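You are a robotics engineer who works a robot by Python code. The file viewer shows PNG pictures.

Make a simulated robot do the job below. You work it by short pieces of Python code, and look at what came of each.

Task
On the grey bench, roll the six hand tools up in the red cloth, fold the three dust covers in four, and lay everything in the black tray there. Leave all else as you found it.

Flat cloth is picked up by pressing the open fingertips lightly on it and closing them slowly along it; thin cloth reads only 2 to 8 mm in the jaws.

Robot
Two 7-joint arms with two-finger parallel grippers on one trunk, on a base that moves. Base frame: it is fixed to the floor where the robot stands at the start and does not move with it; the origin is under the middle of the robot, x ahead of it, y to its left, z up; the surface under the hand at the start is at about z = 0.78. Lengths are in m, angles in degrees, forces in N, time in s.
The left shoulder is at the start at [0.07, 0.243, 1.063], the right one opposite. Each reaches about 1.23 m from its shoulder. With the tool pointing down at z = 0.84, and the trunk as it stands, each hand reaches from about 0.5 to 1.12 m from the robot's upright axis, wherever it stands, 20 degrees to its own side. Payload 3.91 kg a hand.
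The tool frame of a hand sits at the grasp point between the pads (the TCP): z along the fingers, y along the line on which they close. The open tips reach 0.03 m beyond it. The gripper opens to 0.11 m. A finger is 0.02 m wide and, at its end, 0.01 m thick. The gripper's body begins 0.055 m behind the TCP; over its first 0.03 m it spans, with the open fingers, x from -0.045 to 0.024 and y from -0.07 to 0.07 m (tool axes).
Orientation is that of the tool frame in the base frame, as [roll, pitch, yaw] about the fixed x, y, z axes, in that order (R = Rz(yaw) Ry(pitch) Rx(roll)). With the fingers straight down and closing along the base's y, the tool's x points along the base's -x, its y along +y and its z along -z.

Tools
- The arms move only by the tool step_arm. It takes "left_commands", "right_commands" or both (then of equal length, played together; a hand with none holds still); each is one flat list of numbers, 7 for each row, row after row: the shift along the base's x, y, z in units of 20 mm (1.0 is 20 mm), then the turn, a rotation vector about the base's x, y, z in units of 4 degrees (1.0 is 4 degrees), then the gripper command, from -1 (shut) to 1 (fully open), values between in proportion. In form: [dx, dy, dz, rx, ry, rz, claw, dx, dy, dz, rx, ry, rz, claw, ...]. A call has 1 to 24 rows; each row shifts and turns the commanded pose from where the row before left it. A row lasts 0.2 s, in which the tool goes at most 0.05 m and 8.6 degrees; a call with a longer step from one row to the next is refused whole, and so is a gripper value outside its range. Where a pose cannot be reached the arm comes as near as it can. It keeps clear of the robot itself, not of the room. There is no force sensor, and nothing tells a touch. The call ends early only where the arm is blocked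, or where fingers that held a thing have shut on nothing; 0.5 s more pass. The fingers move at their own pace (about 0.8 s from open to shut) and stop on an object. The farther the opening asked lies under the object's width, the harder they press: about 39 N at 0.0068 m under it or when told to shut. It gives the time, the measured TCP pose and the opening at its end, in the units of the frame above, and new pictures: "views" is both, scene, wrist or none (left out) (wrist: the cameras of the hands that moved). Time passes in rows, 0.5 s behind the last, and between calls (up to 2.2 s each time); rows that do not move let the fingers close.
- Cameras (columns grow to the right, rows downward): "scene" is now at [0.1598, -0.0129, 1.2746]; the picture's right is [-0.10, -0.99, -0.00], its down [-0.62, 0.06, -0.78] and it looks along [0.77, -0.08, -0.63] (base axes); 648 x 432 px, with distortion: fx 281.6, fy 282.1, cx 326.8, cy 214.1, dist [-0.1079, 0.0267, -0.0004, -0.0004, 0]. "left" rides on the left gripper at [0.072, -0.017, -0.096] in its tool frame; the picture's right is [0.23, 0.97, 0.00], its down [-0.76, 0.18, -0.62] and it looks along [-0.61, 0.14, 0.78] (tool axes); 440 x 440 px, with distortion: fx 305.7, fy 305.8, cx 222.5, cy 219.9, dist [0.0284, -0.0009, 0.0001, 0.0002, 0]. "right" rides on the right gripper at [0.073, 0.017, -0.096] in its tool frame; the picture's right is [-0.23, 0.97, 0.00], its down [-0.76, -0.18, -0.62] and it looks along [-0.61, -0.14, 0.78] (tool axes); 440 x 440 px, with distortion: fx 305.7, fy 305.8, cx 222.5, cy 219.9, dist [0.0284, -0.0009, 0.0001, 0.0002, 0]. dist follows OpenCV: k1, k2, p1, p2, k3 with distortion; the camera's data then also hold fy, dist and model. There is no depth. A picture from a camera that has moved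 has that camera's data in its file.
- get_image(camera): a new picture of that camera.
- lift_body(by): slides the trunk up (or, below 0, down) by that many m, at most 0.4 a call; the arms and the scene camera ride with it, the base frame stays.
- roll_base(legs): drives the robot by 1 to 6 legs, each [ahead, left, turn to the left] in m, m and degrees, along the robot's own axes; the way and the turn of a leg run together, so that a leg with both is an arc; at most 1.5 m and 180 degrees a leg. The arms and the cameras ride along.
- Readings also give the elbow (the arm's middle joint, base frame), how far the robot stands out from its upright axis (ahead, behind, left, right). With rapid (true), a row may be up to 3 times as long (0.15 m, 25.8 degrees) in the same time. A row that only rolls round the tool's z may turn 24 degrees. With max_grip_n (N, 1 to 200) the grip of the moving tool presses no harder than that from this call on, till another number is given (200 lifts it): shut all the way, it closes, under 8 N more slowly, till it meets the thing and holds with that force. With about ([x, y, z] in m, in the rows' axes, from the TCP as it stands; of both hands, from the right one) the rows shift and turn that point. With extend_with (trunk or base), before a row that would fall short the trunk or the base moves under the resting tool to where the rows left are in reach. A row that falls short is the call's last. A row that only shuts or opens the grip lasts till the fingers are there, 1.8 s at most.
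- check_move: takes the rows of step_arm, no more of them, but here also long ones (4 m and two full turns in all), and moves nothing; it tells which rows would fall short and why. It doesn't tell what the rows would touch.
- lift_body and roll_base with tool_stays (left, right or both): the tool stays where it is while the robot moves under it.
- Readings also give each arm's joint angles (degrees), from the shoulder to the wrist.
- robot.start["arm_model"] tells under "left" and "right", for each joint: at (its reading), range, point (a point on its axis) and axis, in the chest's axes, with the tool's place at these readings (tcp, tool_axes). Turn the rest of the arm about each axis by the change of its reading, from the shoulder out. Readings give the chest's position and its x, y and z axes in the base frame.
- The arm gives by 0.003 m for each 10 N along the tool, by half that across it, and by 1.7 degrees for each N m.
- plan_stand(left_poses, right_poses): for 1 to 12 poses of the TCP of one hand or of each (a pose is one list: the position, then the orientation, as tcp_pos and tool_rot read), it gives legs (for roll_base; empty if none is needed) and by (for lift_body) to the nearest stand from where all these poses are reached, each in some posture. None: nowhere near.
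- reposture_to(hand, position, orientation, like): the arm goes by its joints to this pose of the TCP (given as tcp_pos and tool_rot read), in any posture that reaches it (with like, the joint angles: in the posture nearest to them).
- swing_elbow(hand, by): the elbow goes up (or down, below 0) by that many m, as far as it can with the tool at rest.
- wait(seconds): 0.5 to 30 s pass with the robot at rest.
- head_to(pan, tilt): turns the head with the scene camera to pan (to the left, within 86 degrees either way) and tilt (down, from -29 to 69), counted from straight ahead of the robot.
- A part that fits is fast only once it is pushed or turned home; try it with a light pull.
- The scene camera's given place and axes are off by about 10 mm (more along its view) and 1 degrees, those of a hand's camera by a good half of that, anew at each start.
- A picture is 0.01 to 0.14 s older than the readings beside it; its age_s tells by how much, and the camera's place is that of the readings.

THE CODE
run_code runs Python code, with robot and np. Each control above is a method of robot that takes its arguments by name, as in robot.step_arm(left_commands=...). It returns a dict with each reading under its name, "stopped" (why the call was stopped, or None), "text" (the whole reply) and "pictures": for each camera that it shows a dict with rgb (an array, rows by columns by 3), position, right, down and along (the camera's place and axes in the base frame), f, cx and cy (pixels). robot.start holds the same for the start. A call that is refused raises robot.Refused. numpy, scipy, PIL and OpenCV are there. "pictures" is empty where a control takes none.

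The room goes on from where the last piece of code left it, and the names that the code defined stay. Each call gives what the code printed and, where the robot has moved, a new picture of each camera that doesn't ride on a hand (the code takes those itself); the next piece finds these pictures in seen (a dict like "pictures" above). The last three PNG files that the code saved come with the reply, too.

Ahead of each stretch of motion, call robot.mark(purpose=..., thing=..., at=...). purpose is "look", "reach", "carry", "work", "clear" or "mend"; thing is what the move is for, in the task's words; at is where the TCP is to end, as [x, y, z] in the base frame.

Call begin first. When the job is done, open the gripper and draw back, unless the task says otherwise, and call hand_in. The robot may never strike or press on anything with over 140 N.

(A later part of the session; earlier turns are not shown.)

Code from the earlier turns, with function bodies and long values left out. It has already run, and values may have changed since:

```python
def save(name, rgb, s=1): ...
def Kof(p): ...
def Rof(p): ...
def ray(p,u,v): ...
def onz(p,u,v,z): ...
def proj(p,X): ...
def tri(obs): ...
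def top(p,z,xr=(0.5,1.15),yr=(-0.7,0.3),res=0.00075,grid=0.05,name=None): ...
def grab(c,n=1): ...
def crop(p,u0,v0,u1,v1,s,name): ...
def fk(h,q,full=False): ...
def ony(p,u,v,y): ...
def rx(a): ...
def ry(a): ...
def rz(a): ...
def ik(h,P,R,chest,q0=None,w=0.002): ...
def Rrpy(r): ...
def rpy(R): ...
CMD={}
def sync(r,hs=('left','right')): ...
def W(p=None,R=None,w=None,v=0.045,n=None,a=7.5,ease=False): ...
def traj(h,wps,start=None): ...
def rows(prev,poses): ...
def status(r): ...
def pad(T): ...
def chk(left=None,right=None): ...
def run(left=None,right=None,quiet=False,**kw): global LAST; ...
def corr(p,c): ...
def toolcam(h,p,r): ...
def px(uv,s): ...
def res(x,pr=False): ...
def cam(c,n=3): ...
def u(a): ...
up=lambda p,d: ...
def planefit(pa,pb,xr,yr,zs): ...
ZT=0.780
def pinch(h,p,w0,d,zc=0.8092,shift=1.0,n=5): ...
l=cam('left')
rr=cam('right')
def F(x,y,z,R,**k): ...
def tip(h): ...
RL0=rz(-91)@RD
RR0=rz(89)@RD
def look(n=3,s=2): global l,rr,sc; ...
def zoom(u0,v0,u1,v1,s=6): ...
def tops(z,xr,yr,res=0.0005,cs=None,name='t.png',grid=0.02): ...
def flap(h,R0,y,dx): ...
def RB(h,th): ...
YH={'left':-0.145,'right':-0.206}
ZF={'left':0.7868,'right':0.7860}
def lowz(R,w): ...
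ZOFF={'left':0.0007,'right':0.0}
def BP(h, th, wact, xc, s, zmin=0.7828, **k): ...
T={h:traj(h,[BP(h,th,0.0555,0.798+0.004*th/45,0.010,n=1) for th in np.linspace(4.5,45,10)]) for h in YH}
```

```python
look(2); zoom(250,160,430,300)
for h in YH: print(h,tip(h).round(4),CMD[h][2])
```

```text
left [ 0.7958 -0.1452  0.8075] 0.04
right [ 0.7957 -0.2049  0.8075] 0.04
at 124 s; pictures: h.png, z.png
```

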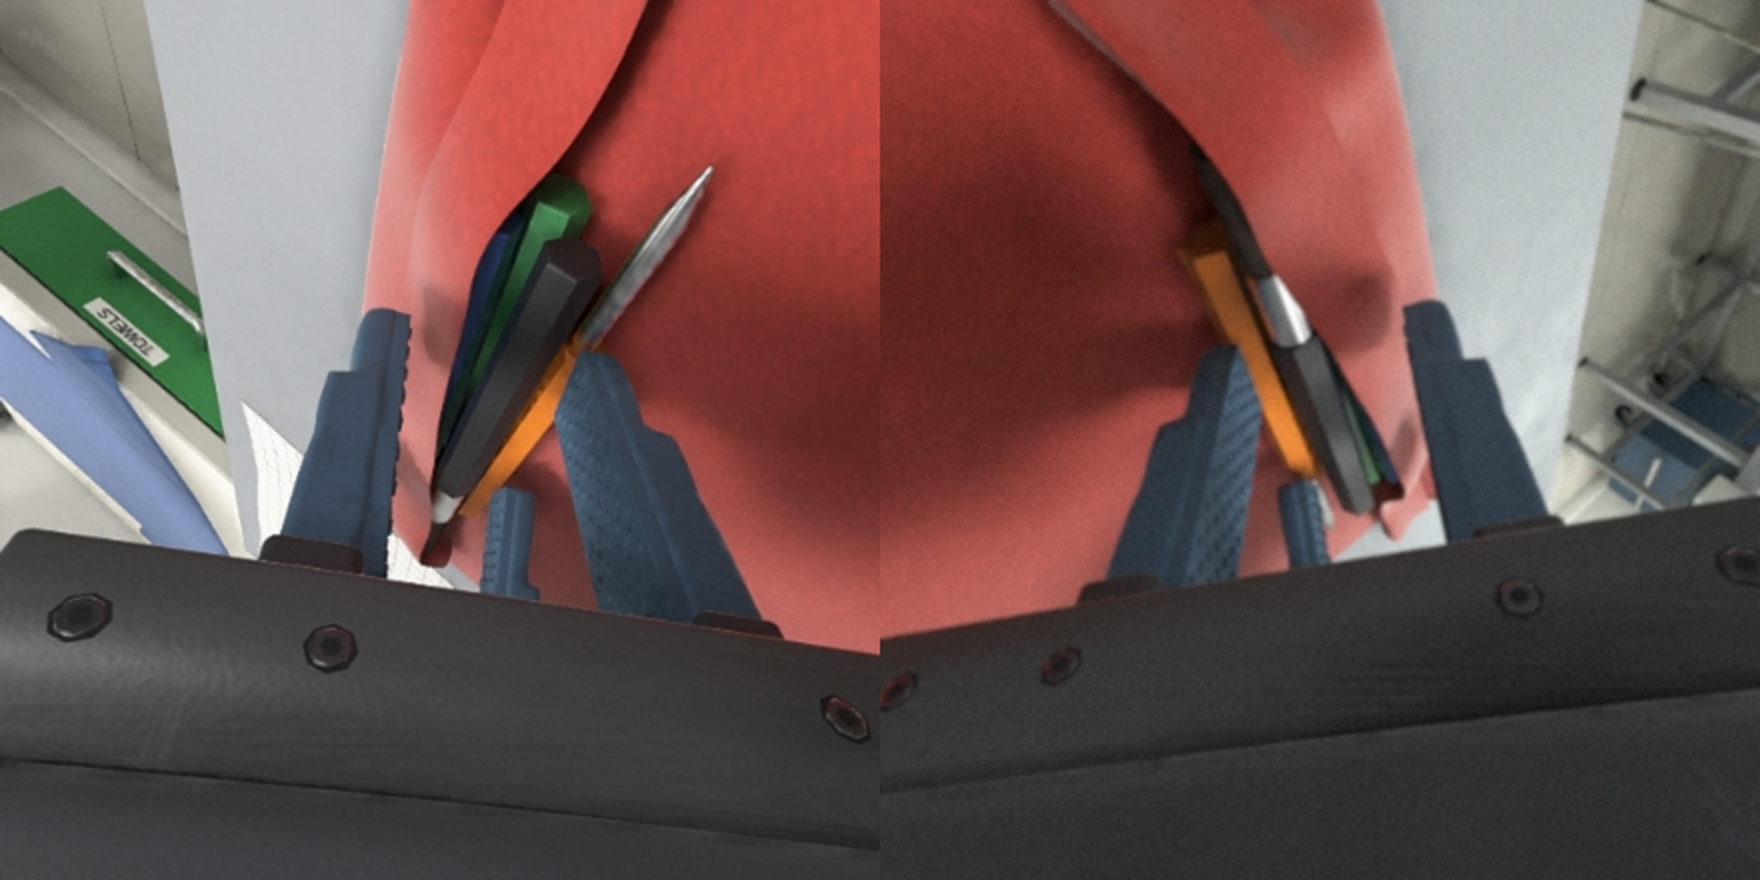

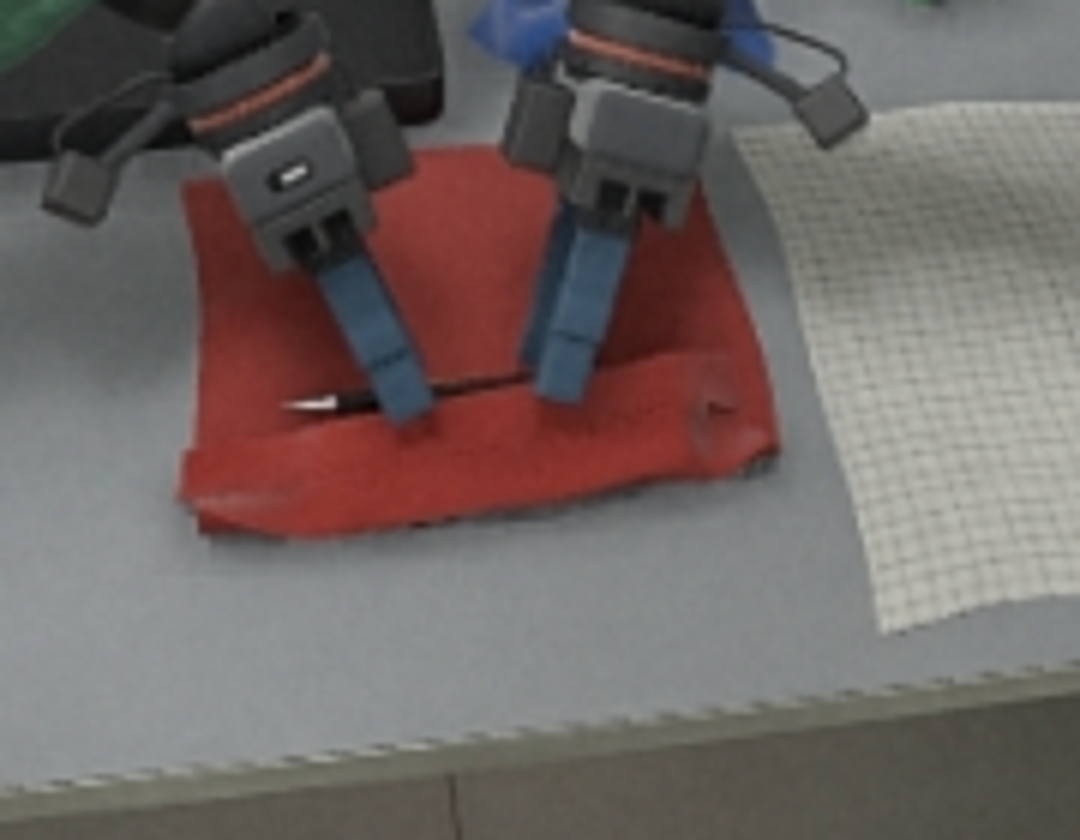

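```python
tops(ZT+0.008,(0.7,1.0),(-0.34,-0.0),res=0.00055)
# ends of the handles seen by the left camera (2x pixels), cut with the planes y = const of their butt ends
for n,uv,y in [('green',(560,195),-0.113),('black',(573,258),-0.113),('orange j',(578,345),-0.138),('orange tip',(711,168),-0.089),('blue',(515,225),-0.113),('hem fold',(470,300),-0.14),('hem edge',(412,250),-0.13)]:
    print(n,ony(l,*px(uv,2),y).round(4))
for n,uv,y in [('orange butt',(1203-880,238),-0.239),('black j',(1297-880,345),-0.214)]:
    print(n,ony(rr,*px(uv,2),y).round(4))
print(tri([(l,*px((578,345),2)),(rr,*px((1303-880,475),2))]))
print(tri([(l,*px((573,258),2)),(rr,*px((1357-880,508),2))]))
print(tri([(l,*px((448,497),2)),(rr,*px((1297-880,345),2))]))
print(tri([(l,*px((560,195),2)),(rr,*px((1372-880,478),2))]))
```

```text
green [ 0.7886 -0.113   0.7828]
black [ 0.8011 -0.113   0.7975]
orange j [ 0.8097 -0.138   0.7905]
orange tip [ 0.8137 -0.089   0.7893]
blue [ 0.7875 -0.113   0.7991]
hem fold [ 0.7823 -0.14    0.7972]
hem edge [ 0.7681 -0.13    0.8048]
orange butt [ 0.8047 -0.239   0.7864]
black j [ 0.8013 -0.214   0.8053]
(array([ 0.81130827, -0.13922248,  0.78893499]), [np.float64(0.0018238690805338074), np.float64(0.0018238690805337287)])
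(array([ 0.80254577, -0.11161893,  0.79898713]), [np.float64(0.0010646733222926905), np.float64(0.0010646733222930878)])
(array([ 0.80061918, -0.21312761,  0.80462309]), [np.float64(0.00044329132805947456), np.float64(0.0004432913280594407)])
(array([ 0.79074465, -0.1075549 ,  0.79098701]), [np.float64(0.0004920138155031634), np.float64(0.0004920138155031827)])
at 124 s; pictures: t.png
```

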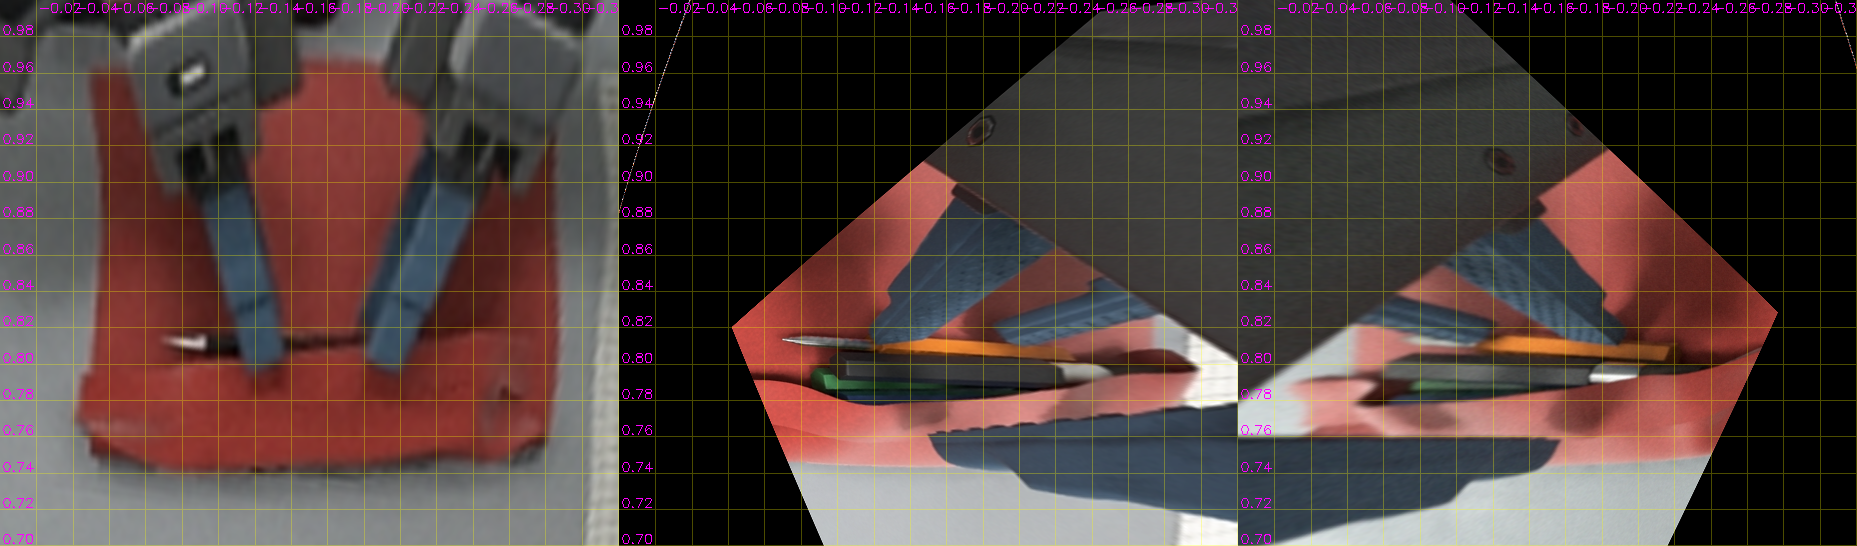

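```python
robot.mark(purpose='mend',thing='tools in the red cloth',at=[0.775,-0.135,0.815])
T={}
for h in YH:
    T[h]=traj(h,[F(0.793,YH[h],0.824,RB(h,16),w=0.066,n=3),F(0.782,YH[h],0.815,RB(h,0),w=0.094,n=3),F(0.782,YH[h],ZF[h],RB(h,0),n=4),W(w=0.074,n=2),F(0.775,YH[h],ZF[h],RB(h,0),w=0.043,n=8),W(n=3)])
r=run(**T,max_grip_n=14)
look(2); zoom(250,160,430,300)
```

```text
t=131.5 stop=None
 left p=[ 0.7747 -0.1339  0.8146] err_mm=[-0.3  0.8 -0.4] rot_err=[ 0.1  0.2 -0.1] w=0.0435 q=[ 74  33 -94 121  72 -66  -2] el=[0.72 0.43 1.05]
 right p=[ 0.7751 -0.216   0.8145] err_mm=[0.1 0.3 0.3] rot_err=[0.  0.  0.1] w=0.0432 q=[  79   54 -101  127   78  -59  -16] el=[ 0.61 -0.74  1.11]
at 132 s; pictures: scene, h.png, z.png
```

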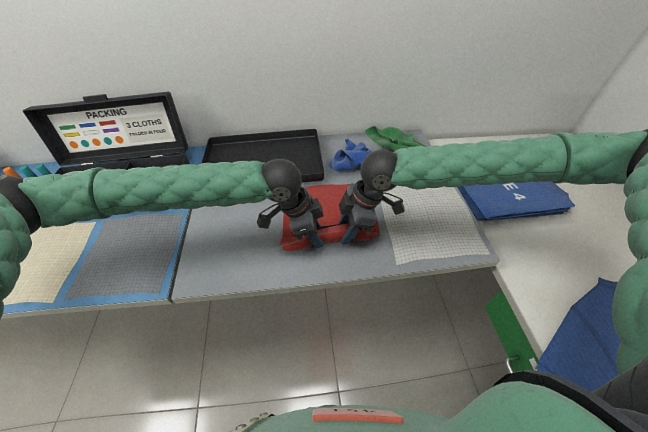

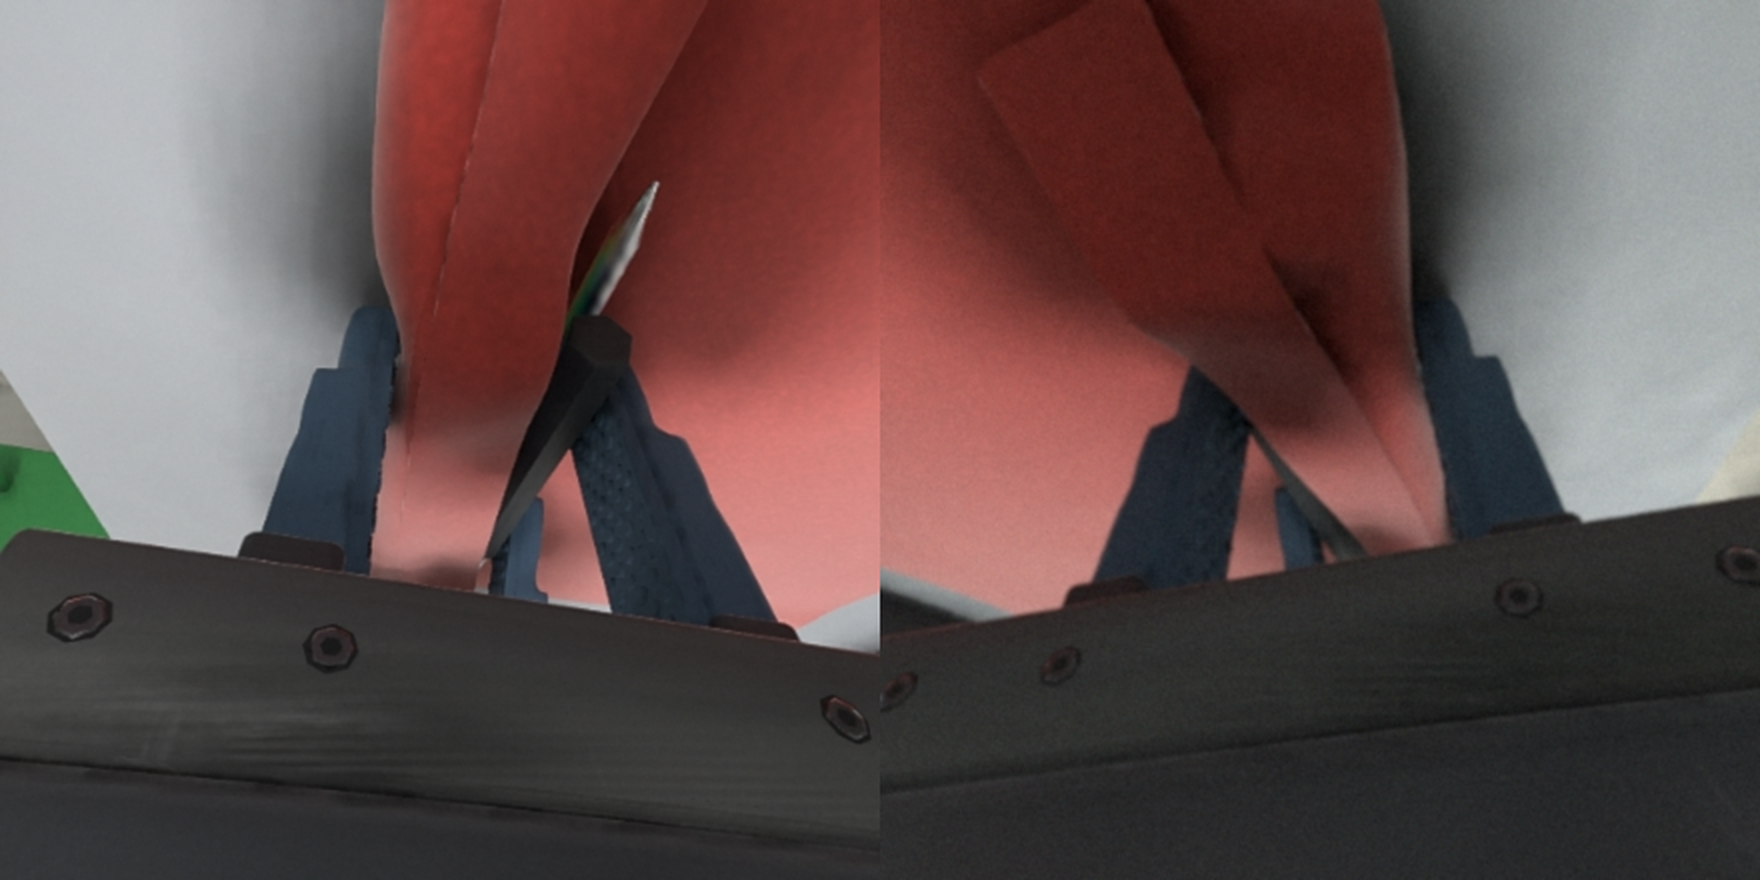

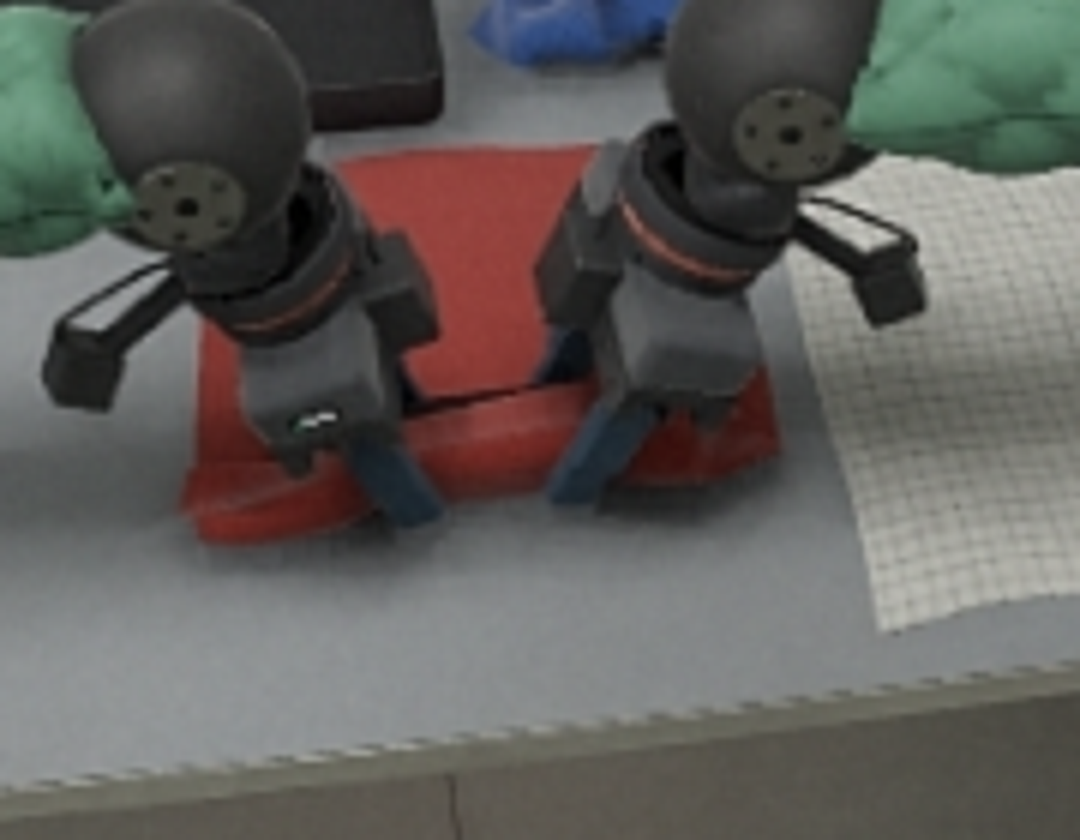

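```python
robot.mark(purpose='clear',thing='tools in the red cloth',at=[0.785,-0.135,0.855])
T={}
for h in YH:
    T[h]=traj(h,[F(0.7832,YH[h],ZF[h],RB(h,0),w=0.0595,n=5),W(n=2),F(0.7835,YH[h],ZF[h]+0.003,RB(h,0),w=0.066,n=2),F(0.7835,YH[h],0.825,RB(h,0),n=4)])
r=run(**T)
look(2); zoom(250,160,430,300); tops(ZT+0.001,(0.7,1.0),(-0.34,-0.0),res=0.00055)
```

```text
t=135.2 stop=None
 left p=[ 0.7833 -0.1342  0.854 ] err_mm=[-0.2  0.5  0.8] rot_err=[ 0.3  0.1 -0.1] w=0.0659 q=[ 76  33 -93 121  75 -68  -3] el=[0.73 0.43 1.07]
 right p=[ 0.7828 -0.2163  0.8536] err_mm=[-0.7 -0.   0.4] rot_err=[-0.2  0.   0.1] w=0.0656 q=[ 82  55 -99 128  82 -61 -16] el=[ 0.61 -0.74  1.13]
at 135 s; pictures: scene, h.png, z.png, t.png
```

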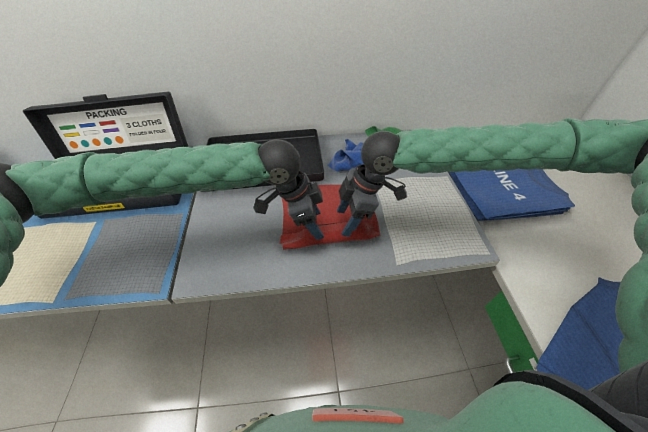

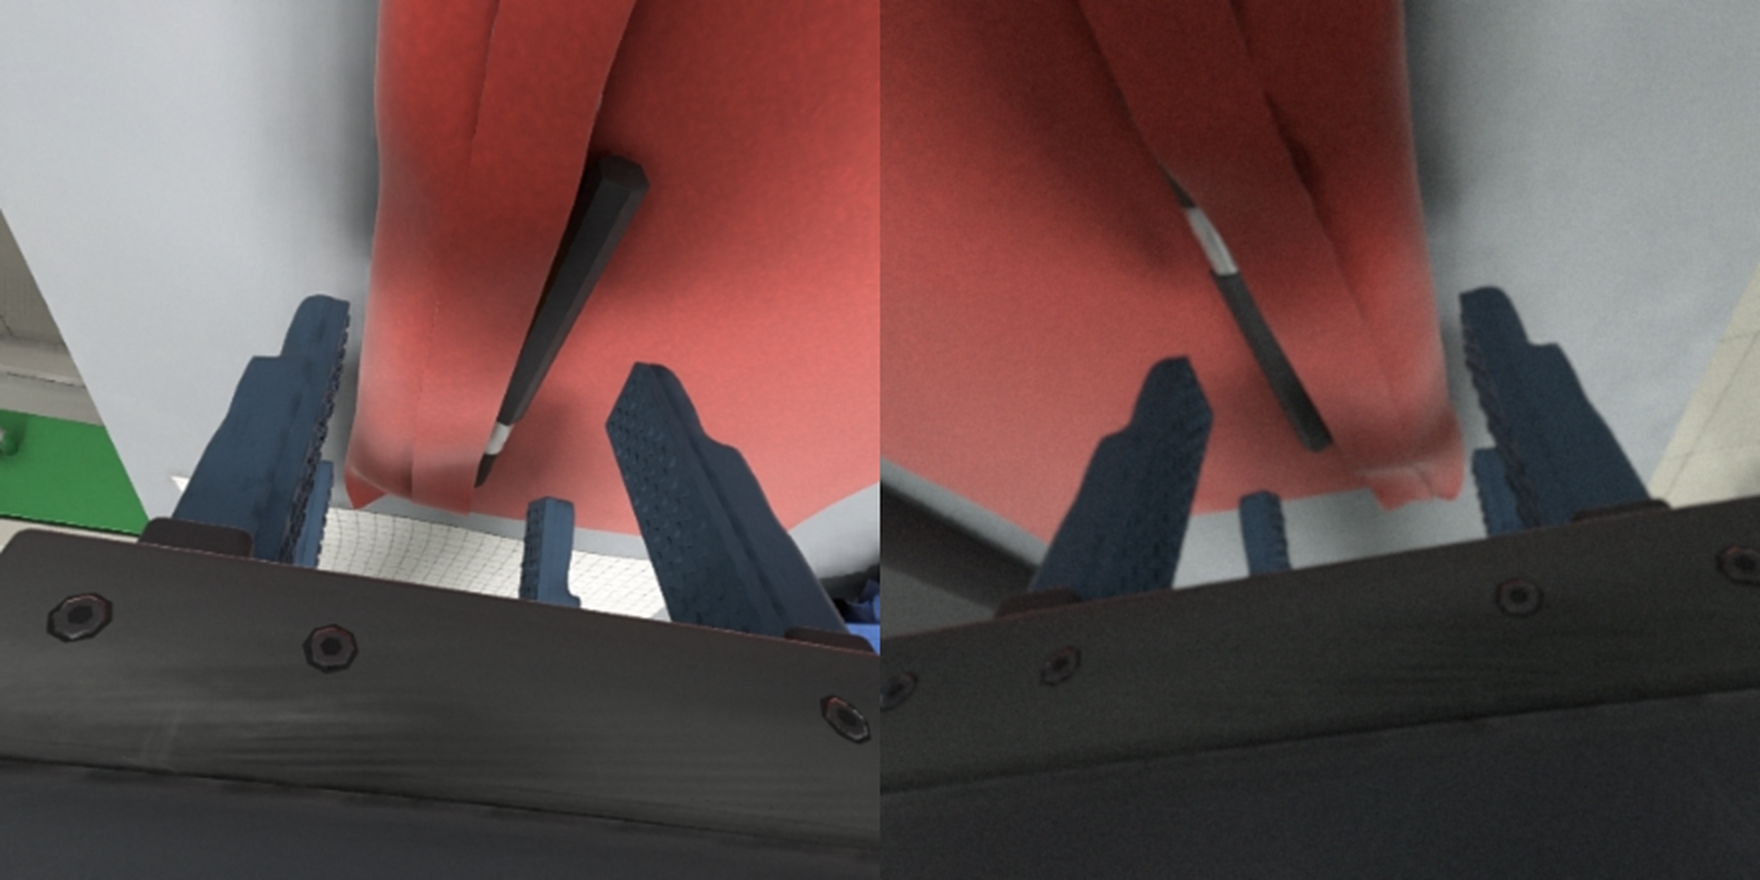

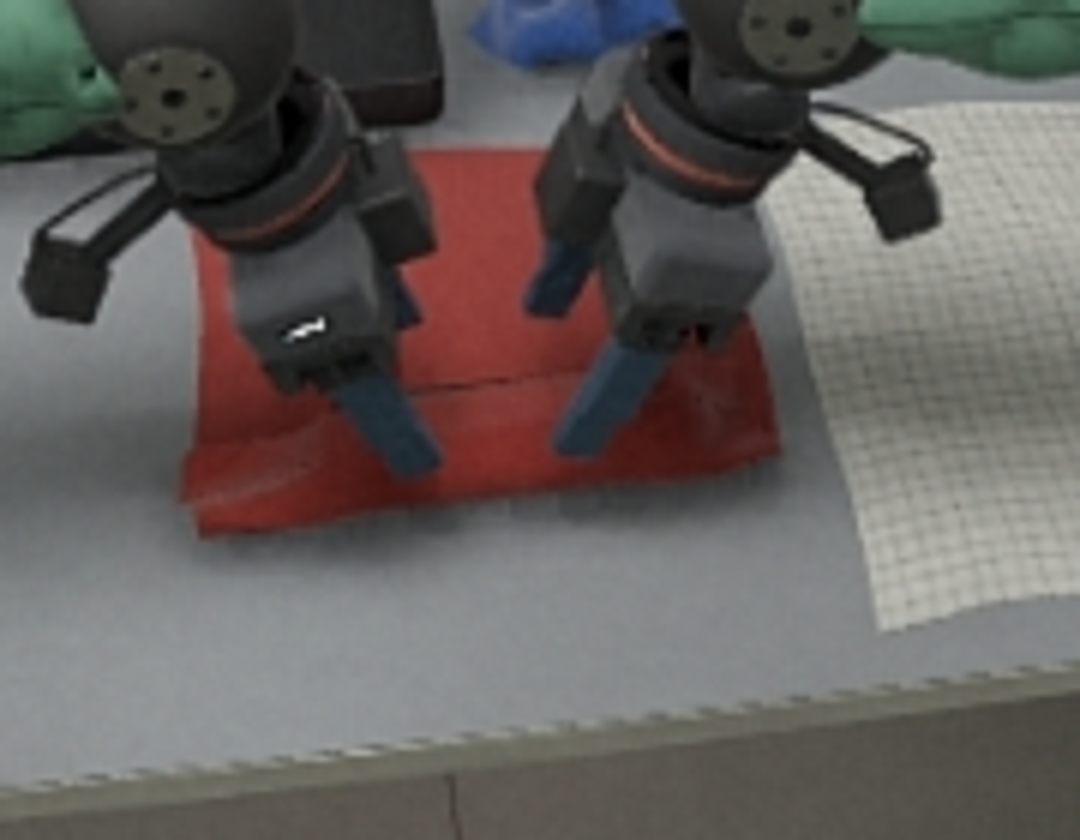

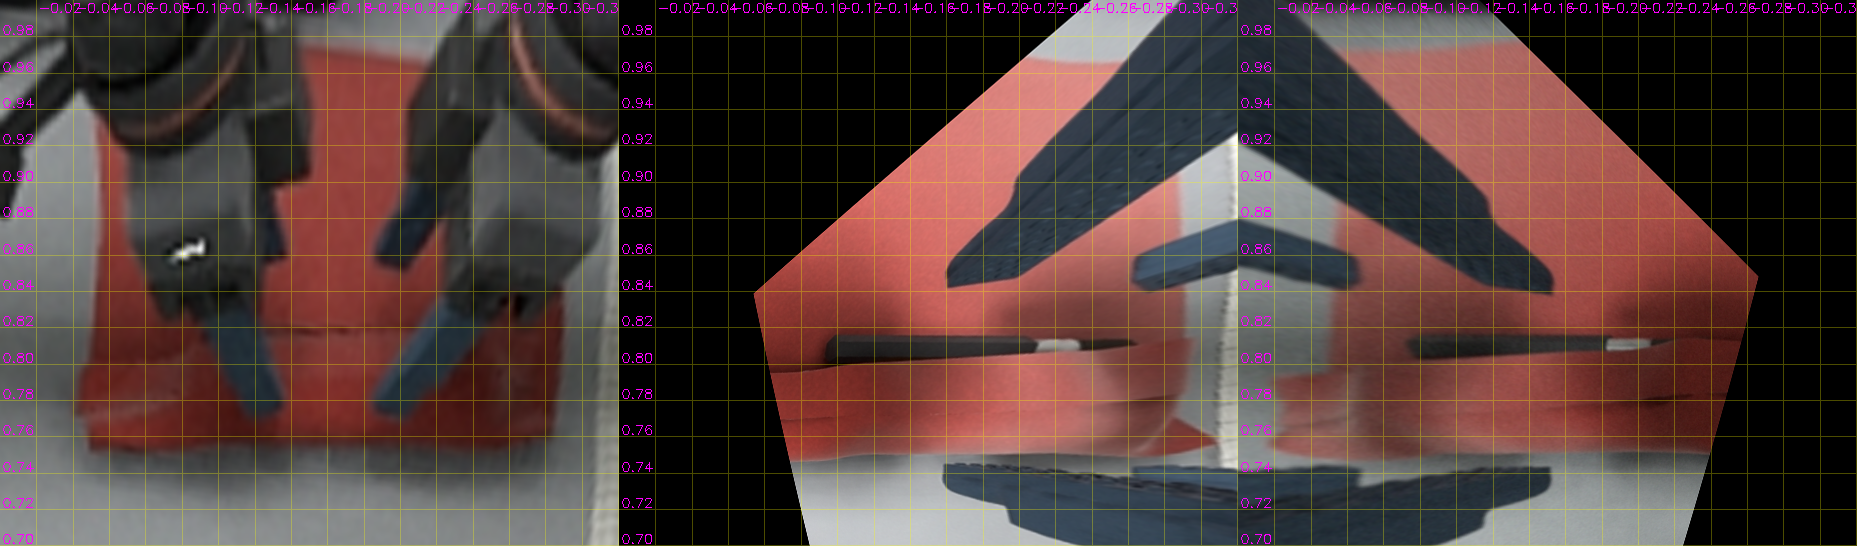

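```python
robot.mark(purpose='reach',thing='red cloth, far edge',at=[0.952,-0.10,0.83])
tl=traj('left',[W([0.935,-0.103,0.85],RL0,0.024,n=5),W([0.952,-0.10,0.832],n=2)])
tr=traj('right',[W([0.935,-0.25,0.85],RR0,0.028,n=5),W([0.954,-0.255,0.832],n=2)])
r=run(tl,tr)
look(2); tops(ZT+0.001,(0.8,1.06),(-0.34,-0.0),res=0.00055)
```

```text
t=137.5 stop=None
 left p=[ 0.9514 -0.0989  0.8322] err_mm=[-0.6  1.1  0.2] rot_err=[-0.1  0.  -0.2] w=0.0356 q=[ 83  26 -97  98  82 -80 -18] el=[0.77 0.36 1.12]
 right p=[ 0.9538 -0.2548  0.8319] err_mm=[-0.2  0.2 -0.1] rot_err=[ 0.2 -0.  -0. ] w=0.0348 q=[  87   43 -103  105   84  -76  -26] el=[ 0.69 -0.67  1.15]
at 138 s; pictures: scene, h.png, t.png
```

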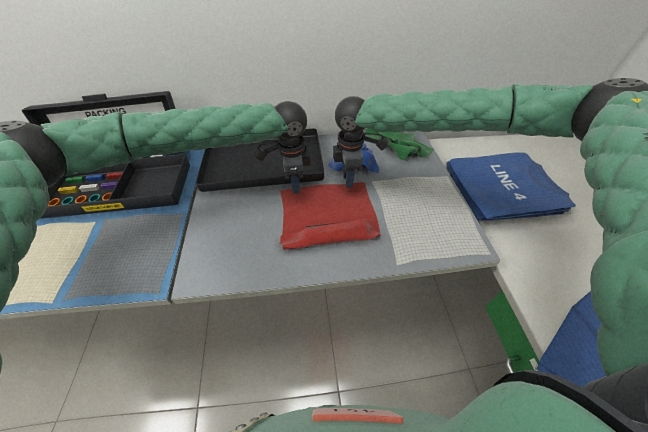

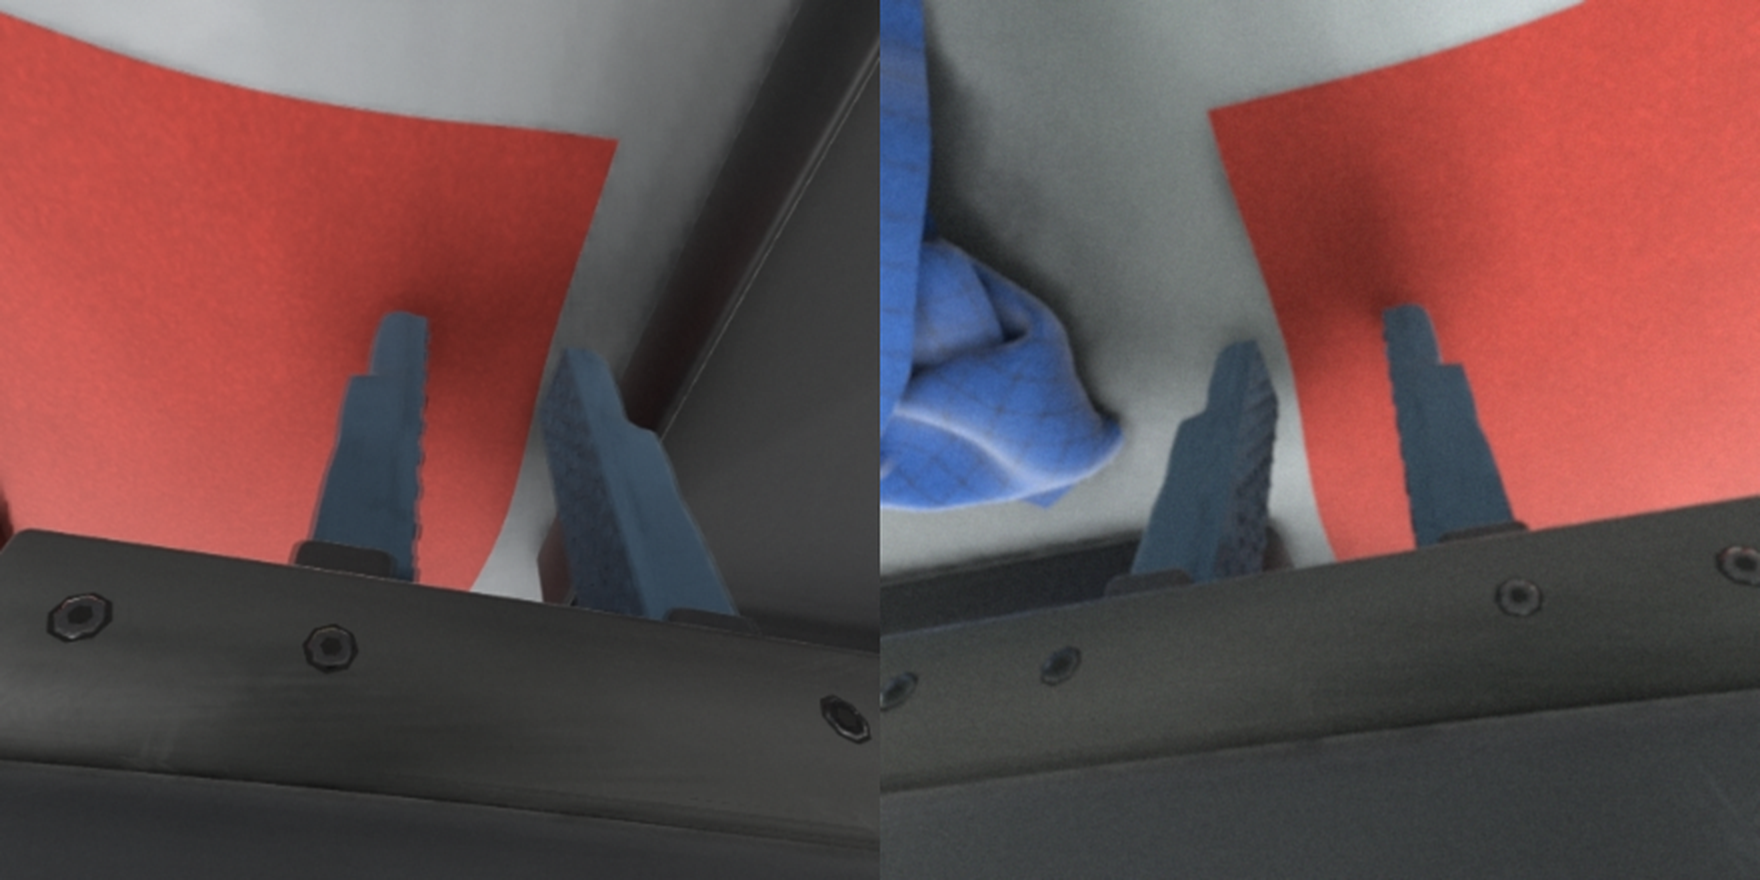

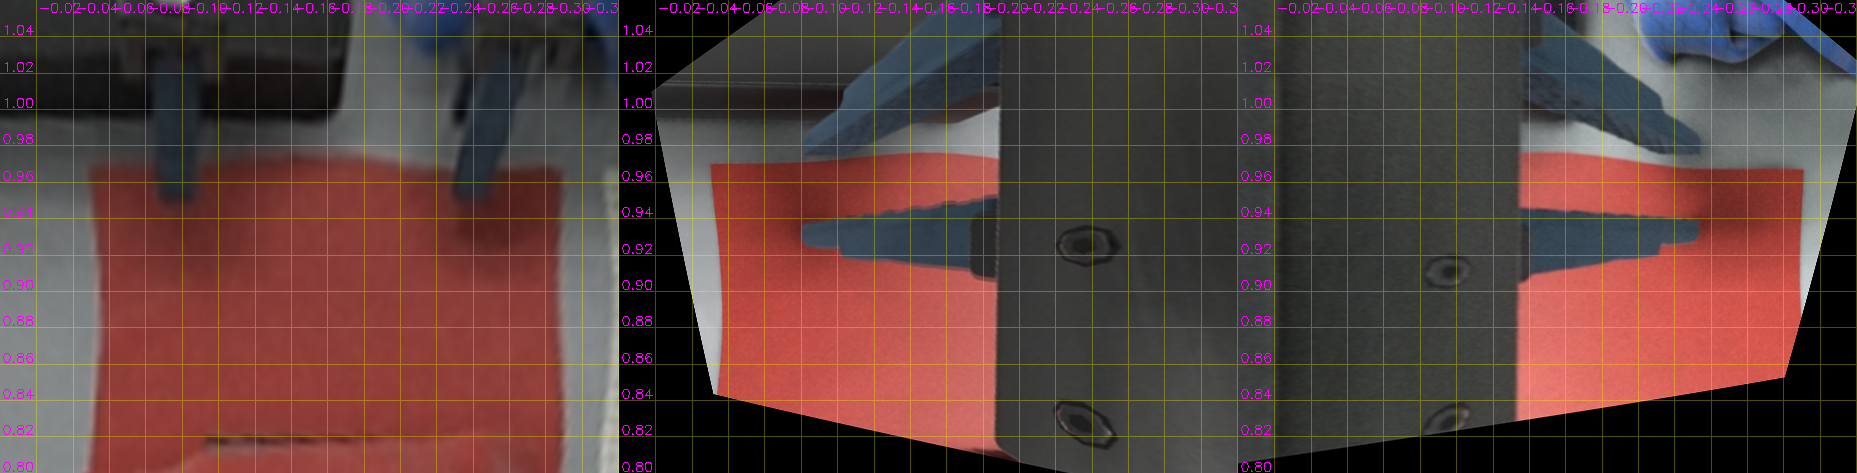

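```python
robot.mark(purpose='reach',thing='red cloth, far edge',at=[0.951,-0.10,0.81])
def pinch2(p,R,w0,d,zc=0.8092,shift=1.0,n=5):
    p=np.array([p[0],p[1],zc]); d=np.array(d,float); e=p+d*shift*(w0-0.003)/2
    return [W(up(p,0.006),R,w0,n=3),W(p,n=1),W(n=1),W(e,w=0.006,n=n),W(w=0.0,n=1),W(n=2)]
tl=traj('left',pinch2((0.9615,-0.10),ry(2)@RL0,0.025,u(180)))
tr=traj('right',pinch2((0.9585,-0.255),ry(2)@RR0,0.025,u(180)))
r=run(tl,tr,max_grip_n=200)
look(2)
```

```text
t=141.2 stop=None
 left p=[ 0.9499 -0.0992  0.8114] err_mm=[-0.6  0.8  2.2] rot_err=[-0.1 -0.1 -0.2] w=0.0000 q=[ 81  25 -97  97  82 -80 -19] el=[0.77 0.36 1.1 ]
 right p=[ 0.9469 -0.255   0.8116] err_mm=[-0.6  0.   2.4] rot_err=[ 0.2 -0.  -0. ] w=0.0019 q=[  85   43 -103  104   84  -76  -27] el=[ 0.69 -0.66  1.14]
at 141 s; pictures: scene, h.png
```

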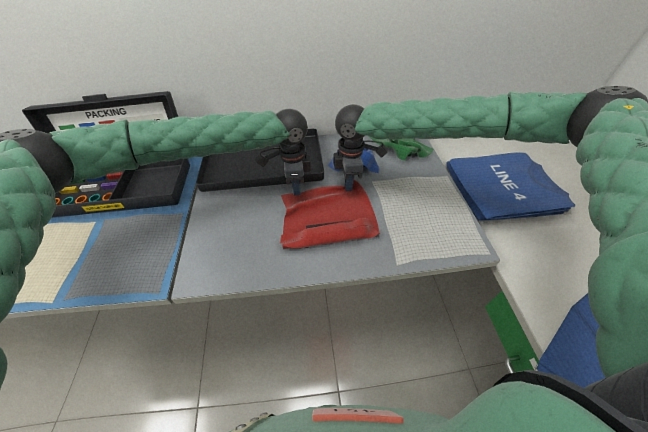

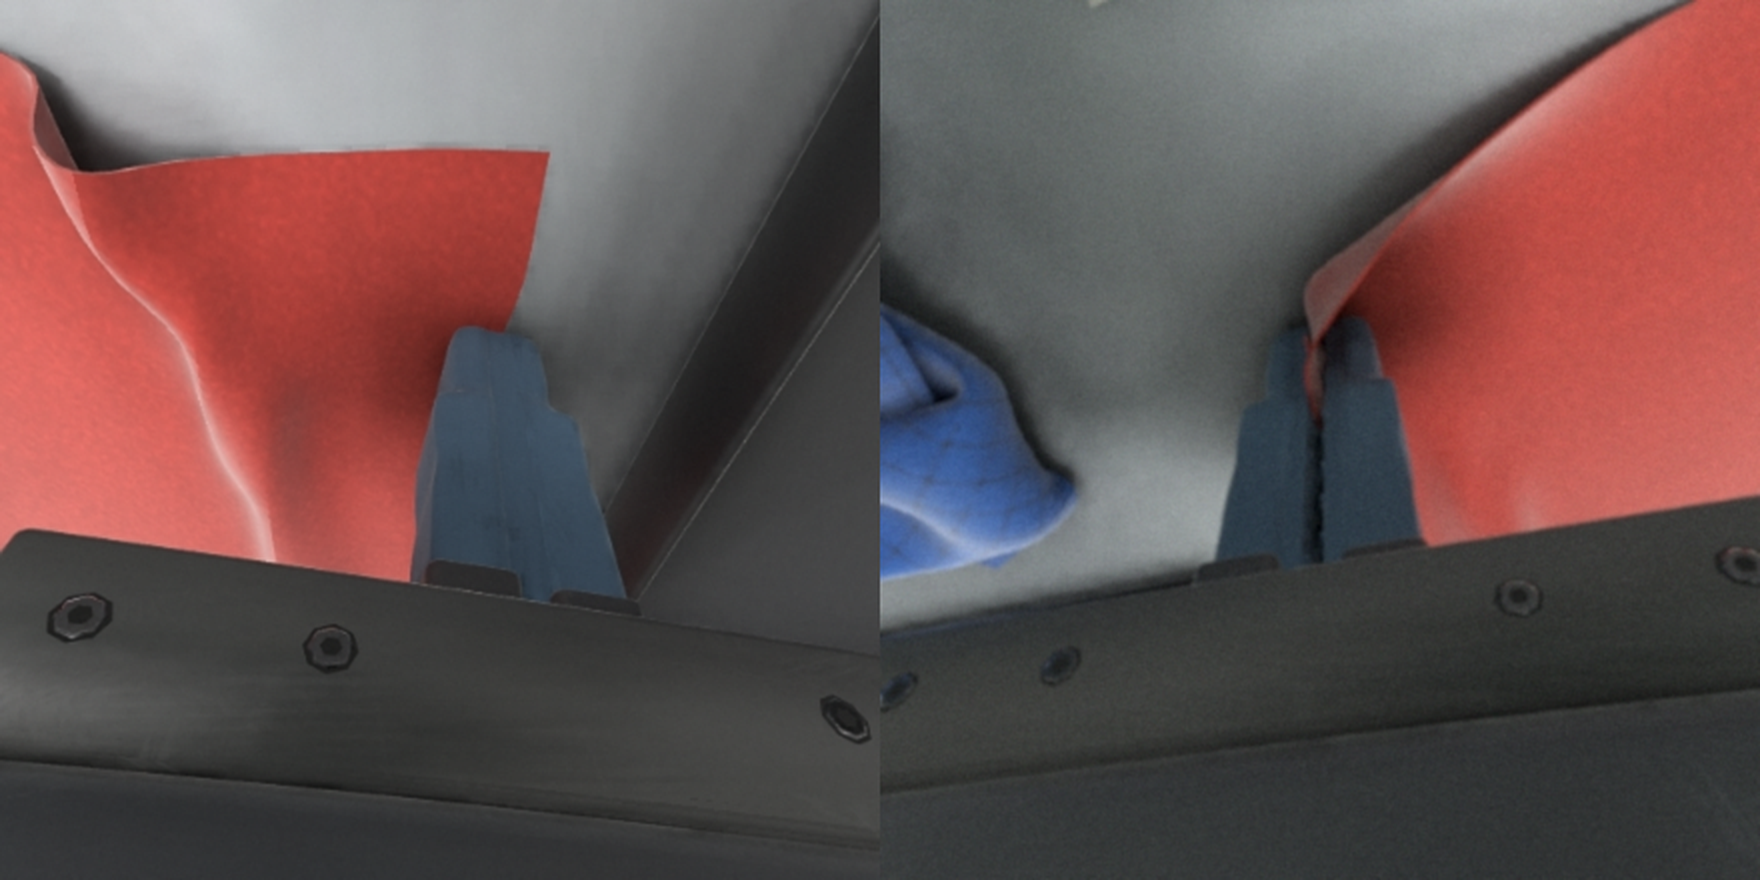

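```python
zoom(250,160,430,300); tops(ZT+0.001,(0.74,1.02),(-0.34,-0.0),res=0.00055)
crop(rr,150,110,300,240,6,'a.png')
```

```text
at 141 s; pictures: z.png, t.png, a.png
```

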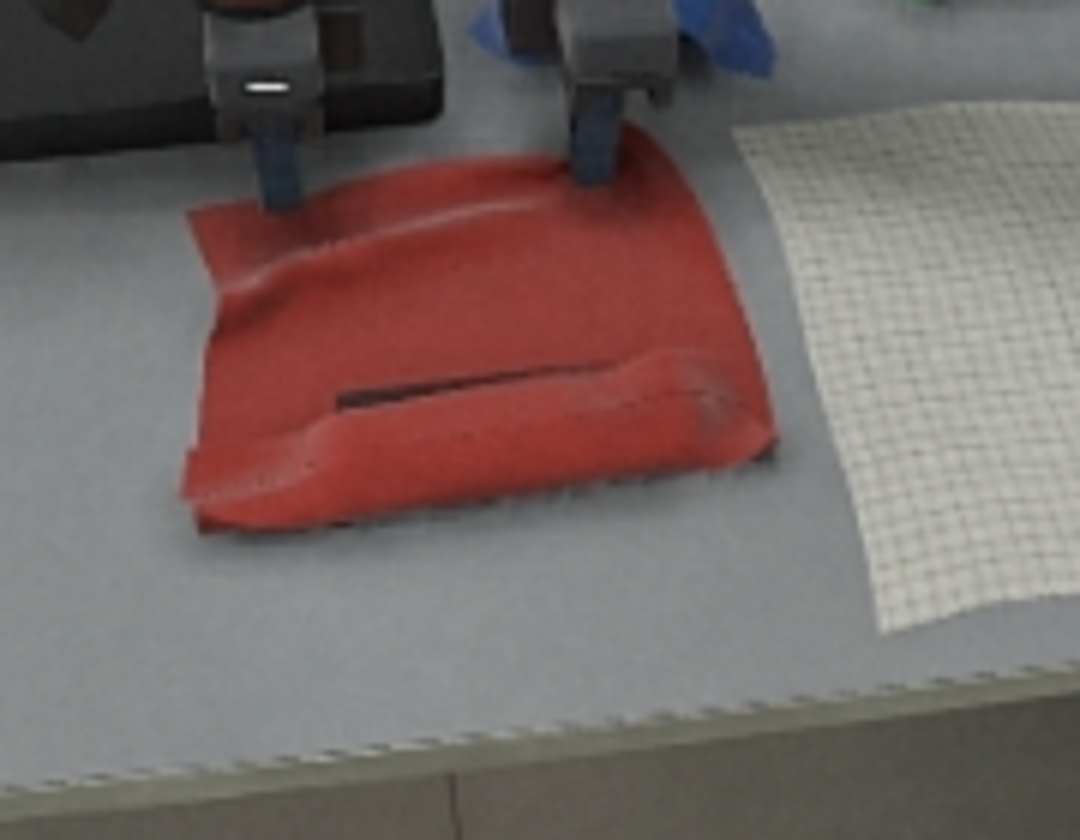

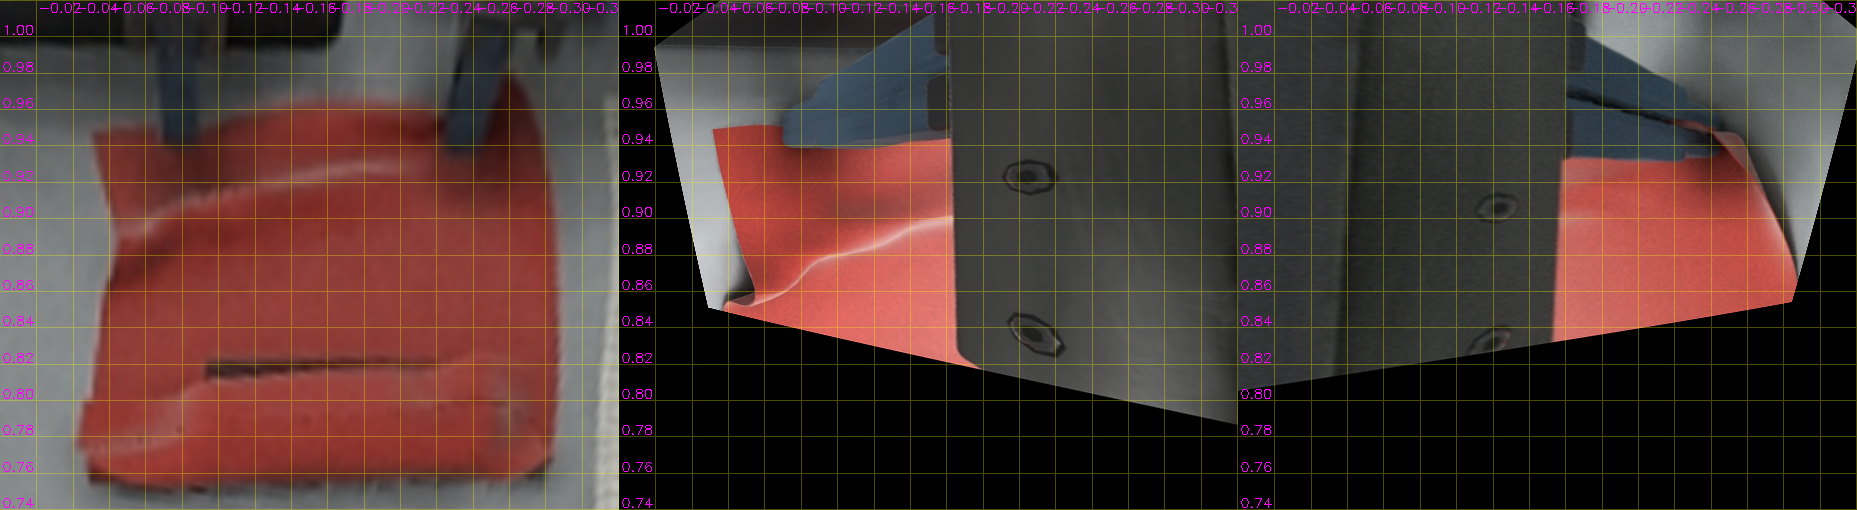

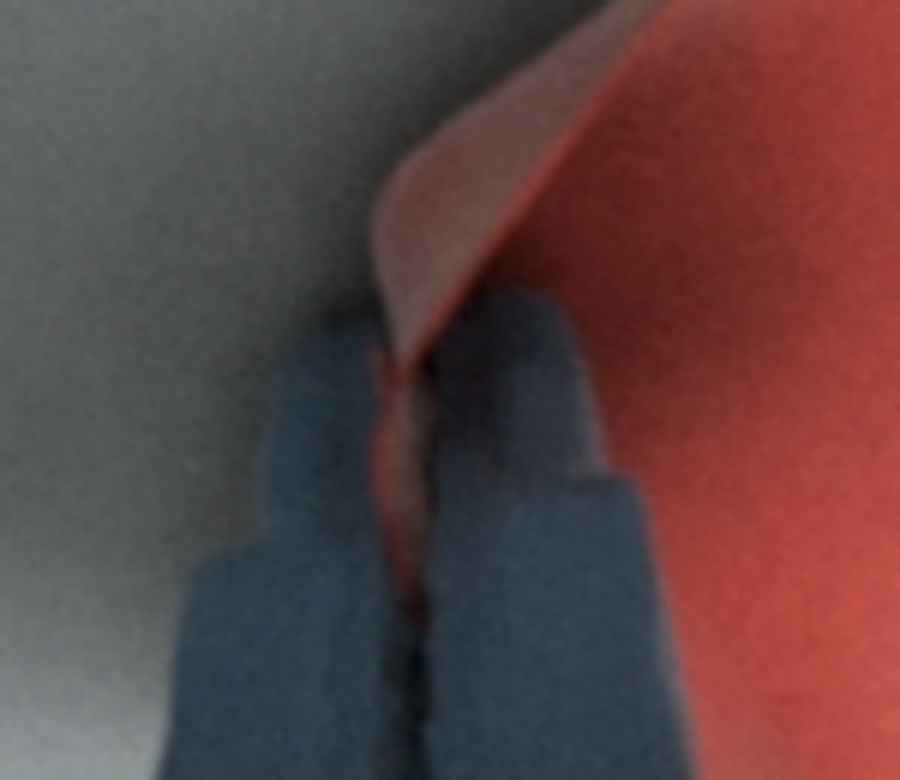

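```python
robot.mark(purpose='mend',thing='red cloth, far edge',at=[0.930,-0.10,0.81])
tl=traj('left',[W(up(CMD['left'][0],0.008),n=1)]+pinch2((0.9415,-0.10),ry(0.5)@RL0,0.026,u(180)))
r=run(tl)
look(2)
```

```text
t=144.7 stop=None
 left p=[ 0.9298 -0.0993  0.8114] err_mm=[-0.2  0.7  2.2] rot_err=[ 0.2 -0.2 -0.2] w=0.0000 q=[ 81  26 -98 100  80 -80 -16] el=[0.76 0.37 1.1 ]
 right p=[ 0.9469 -0.255   0.8116] err_mm=[-0.6  0.   2.4] rot_err=[ 0.2 -0.  -0. ] w=0.0019 q=[  85   43 -103  104   84  -76  -27] el=[ 0.69 -0.66  1.14]
at 145 s; pictures: scene, h.png
```

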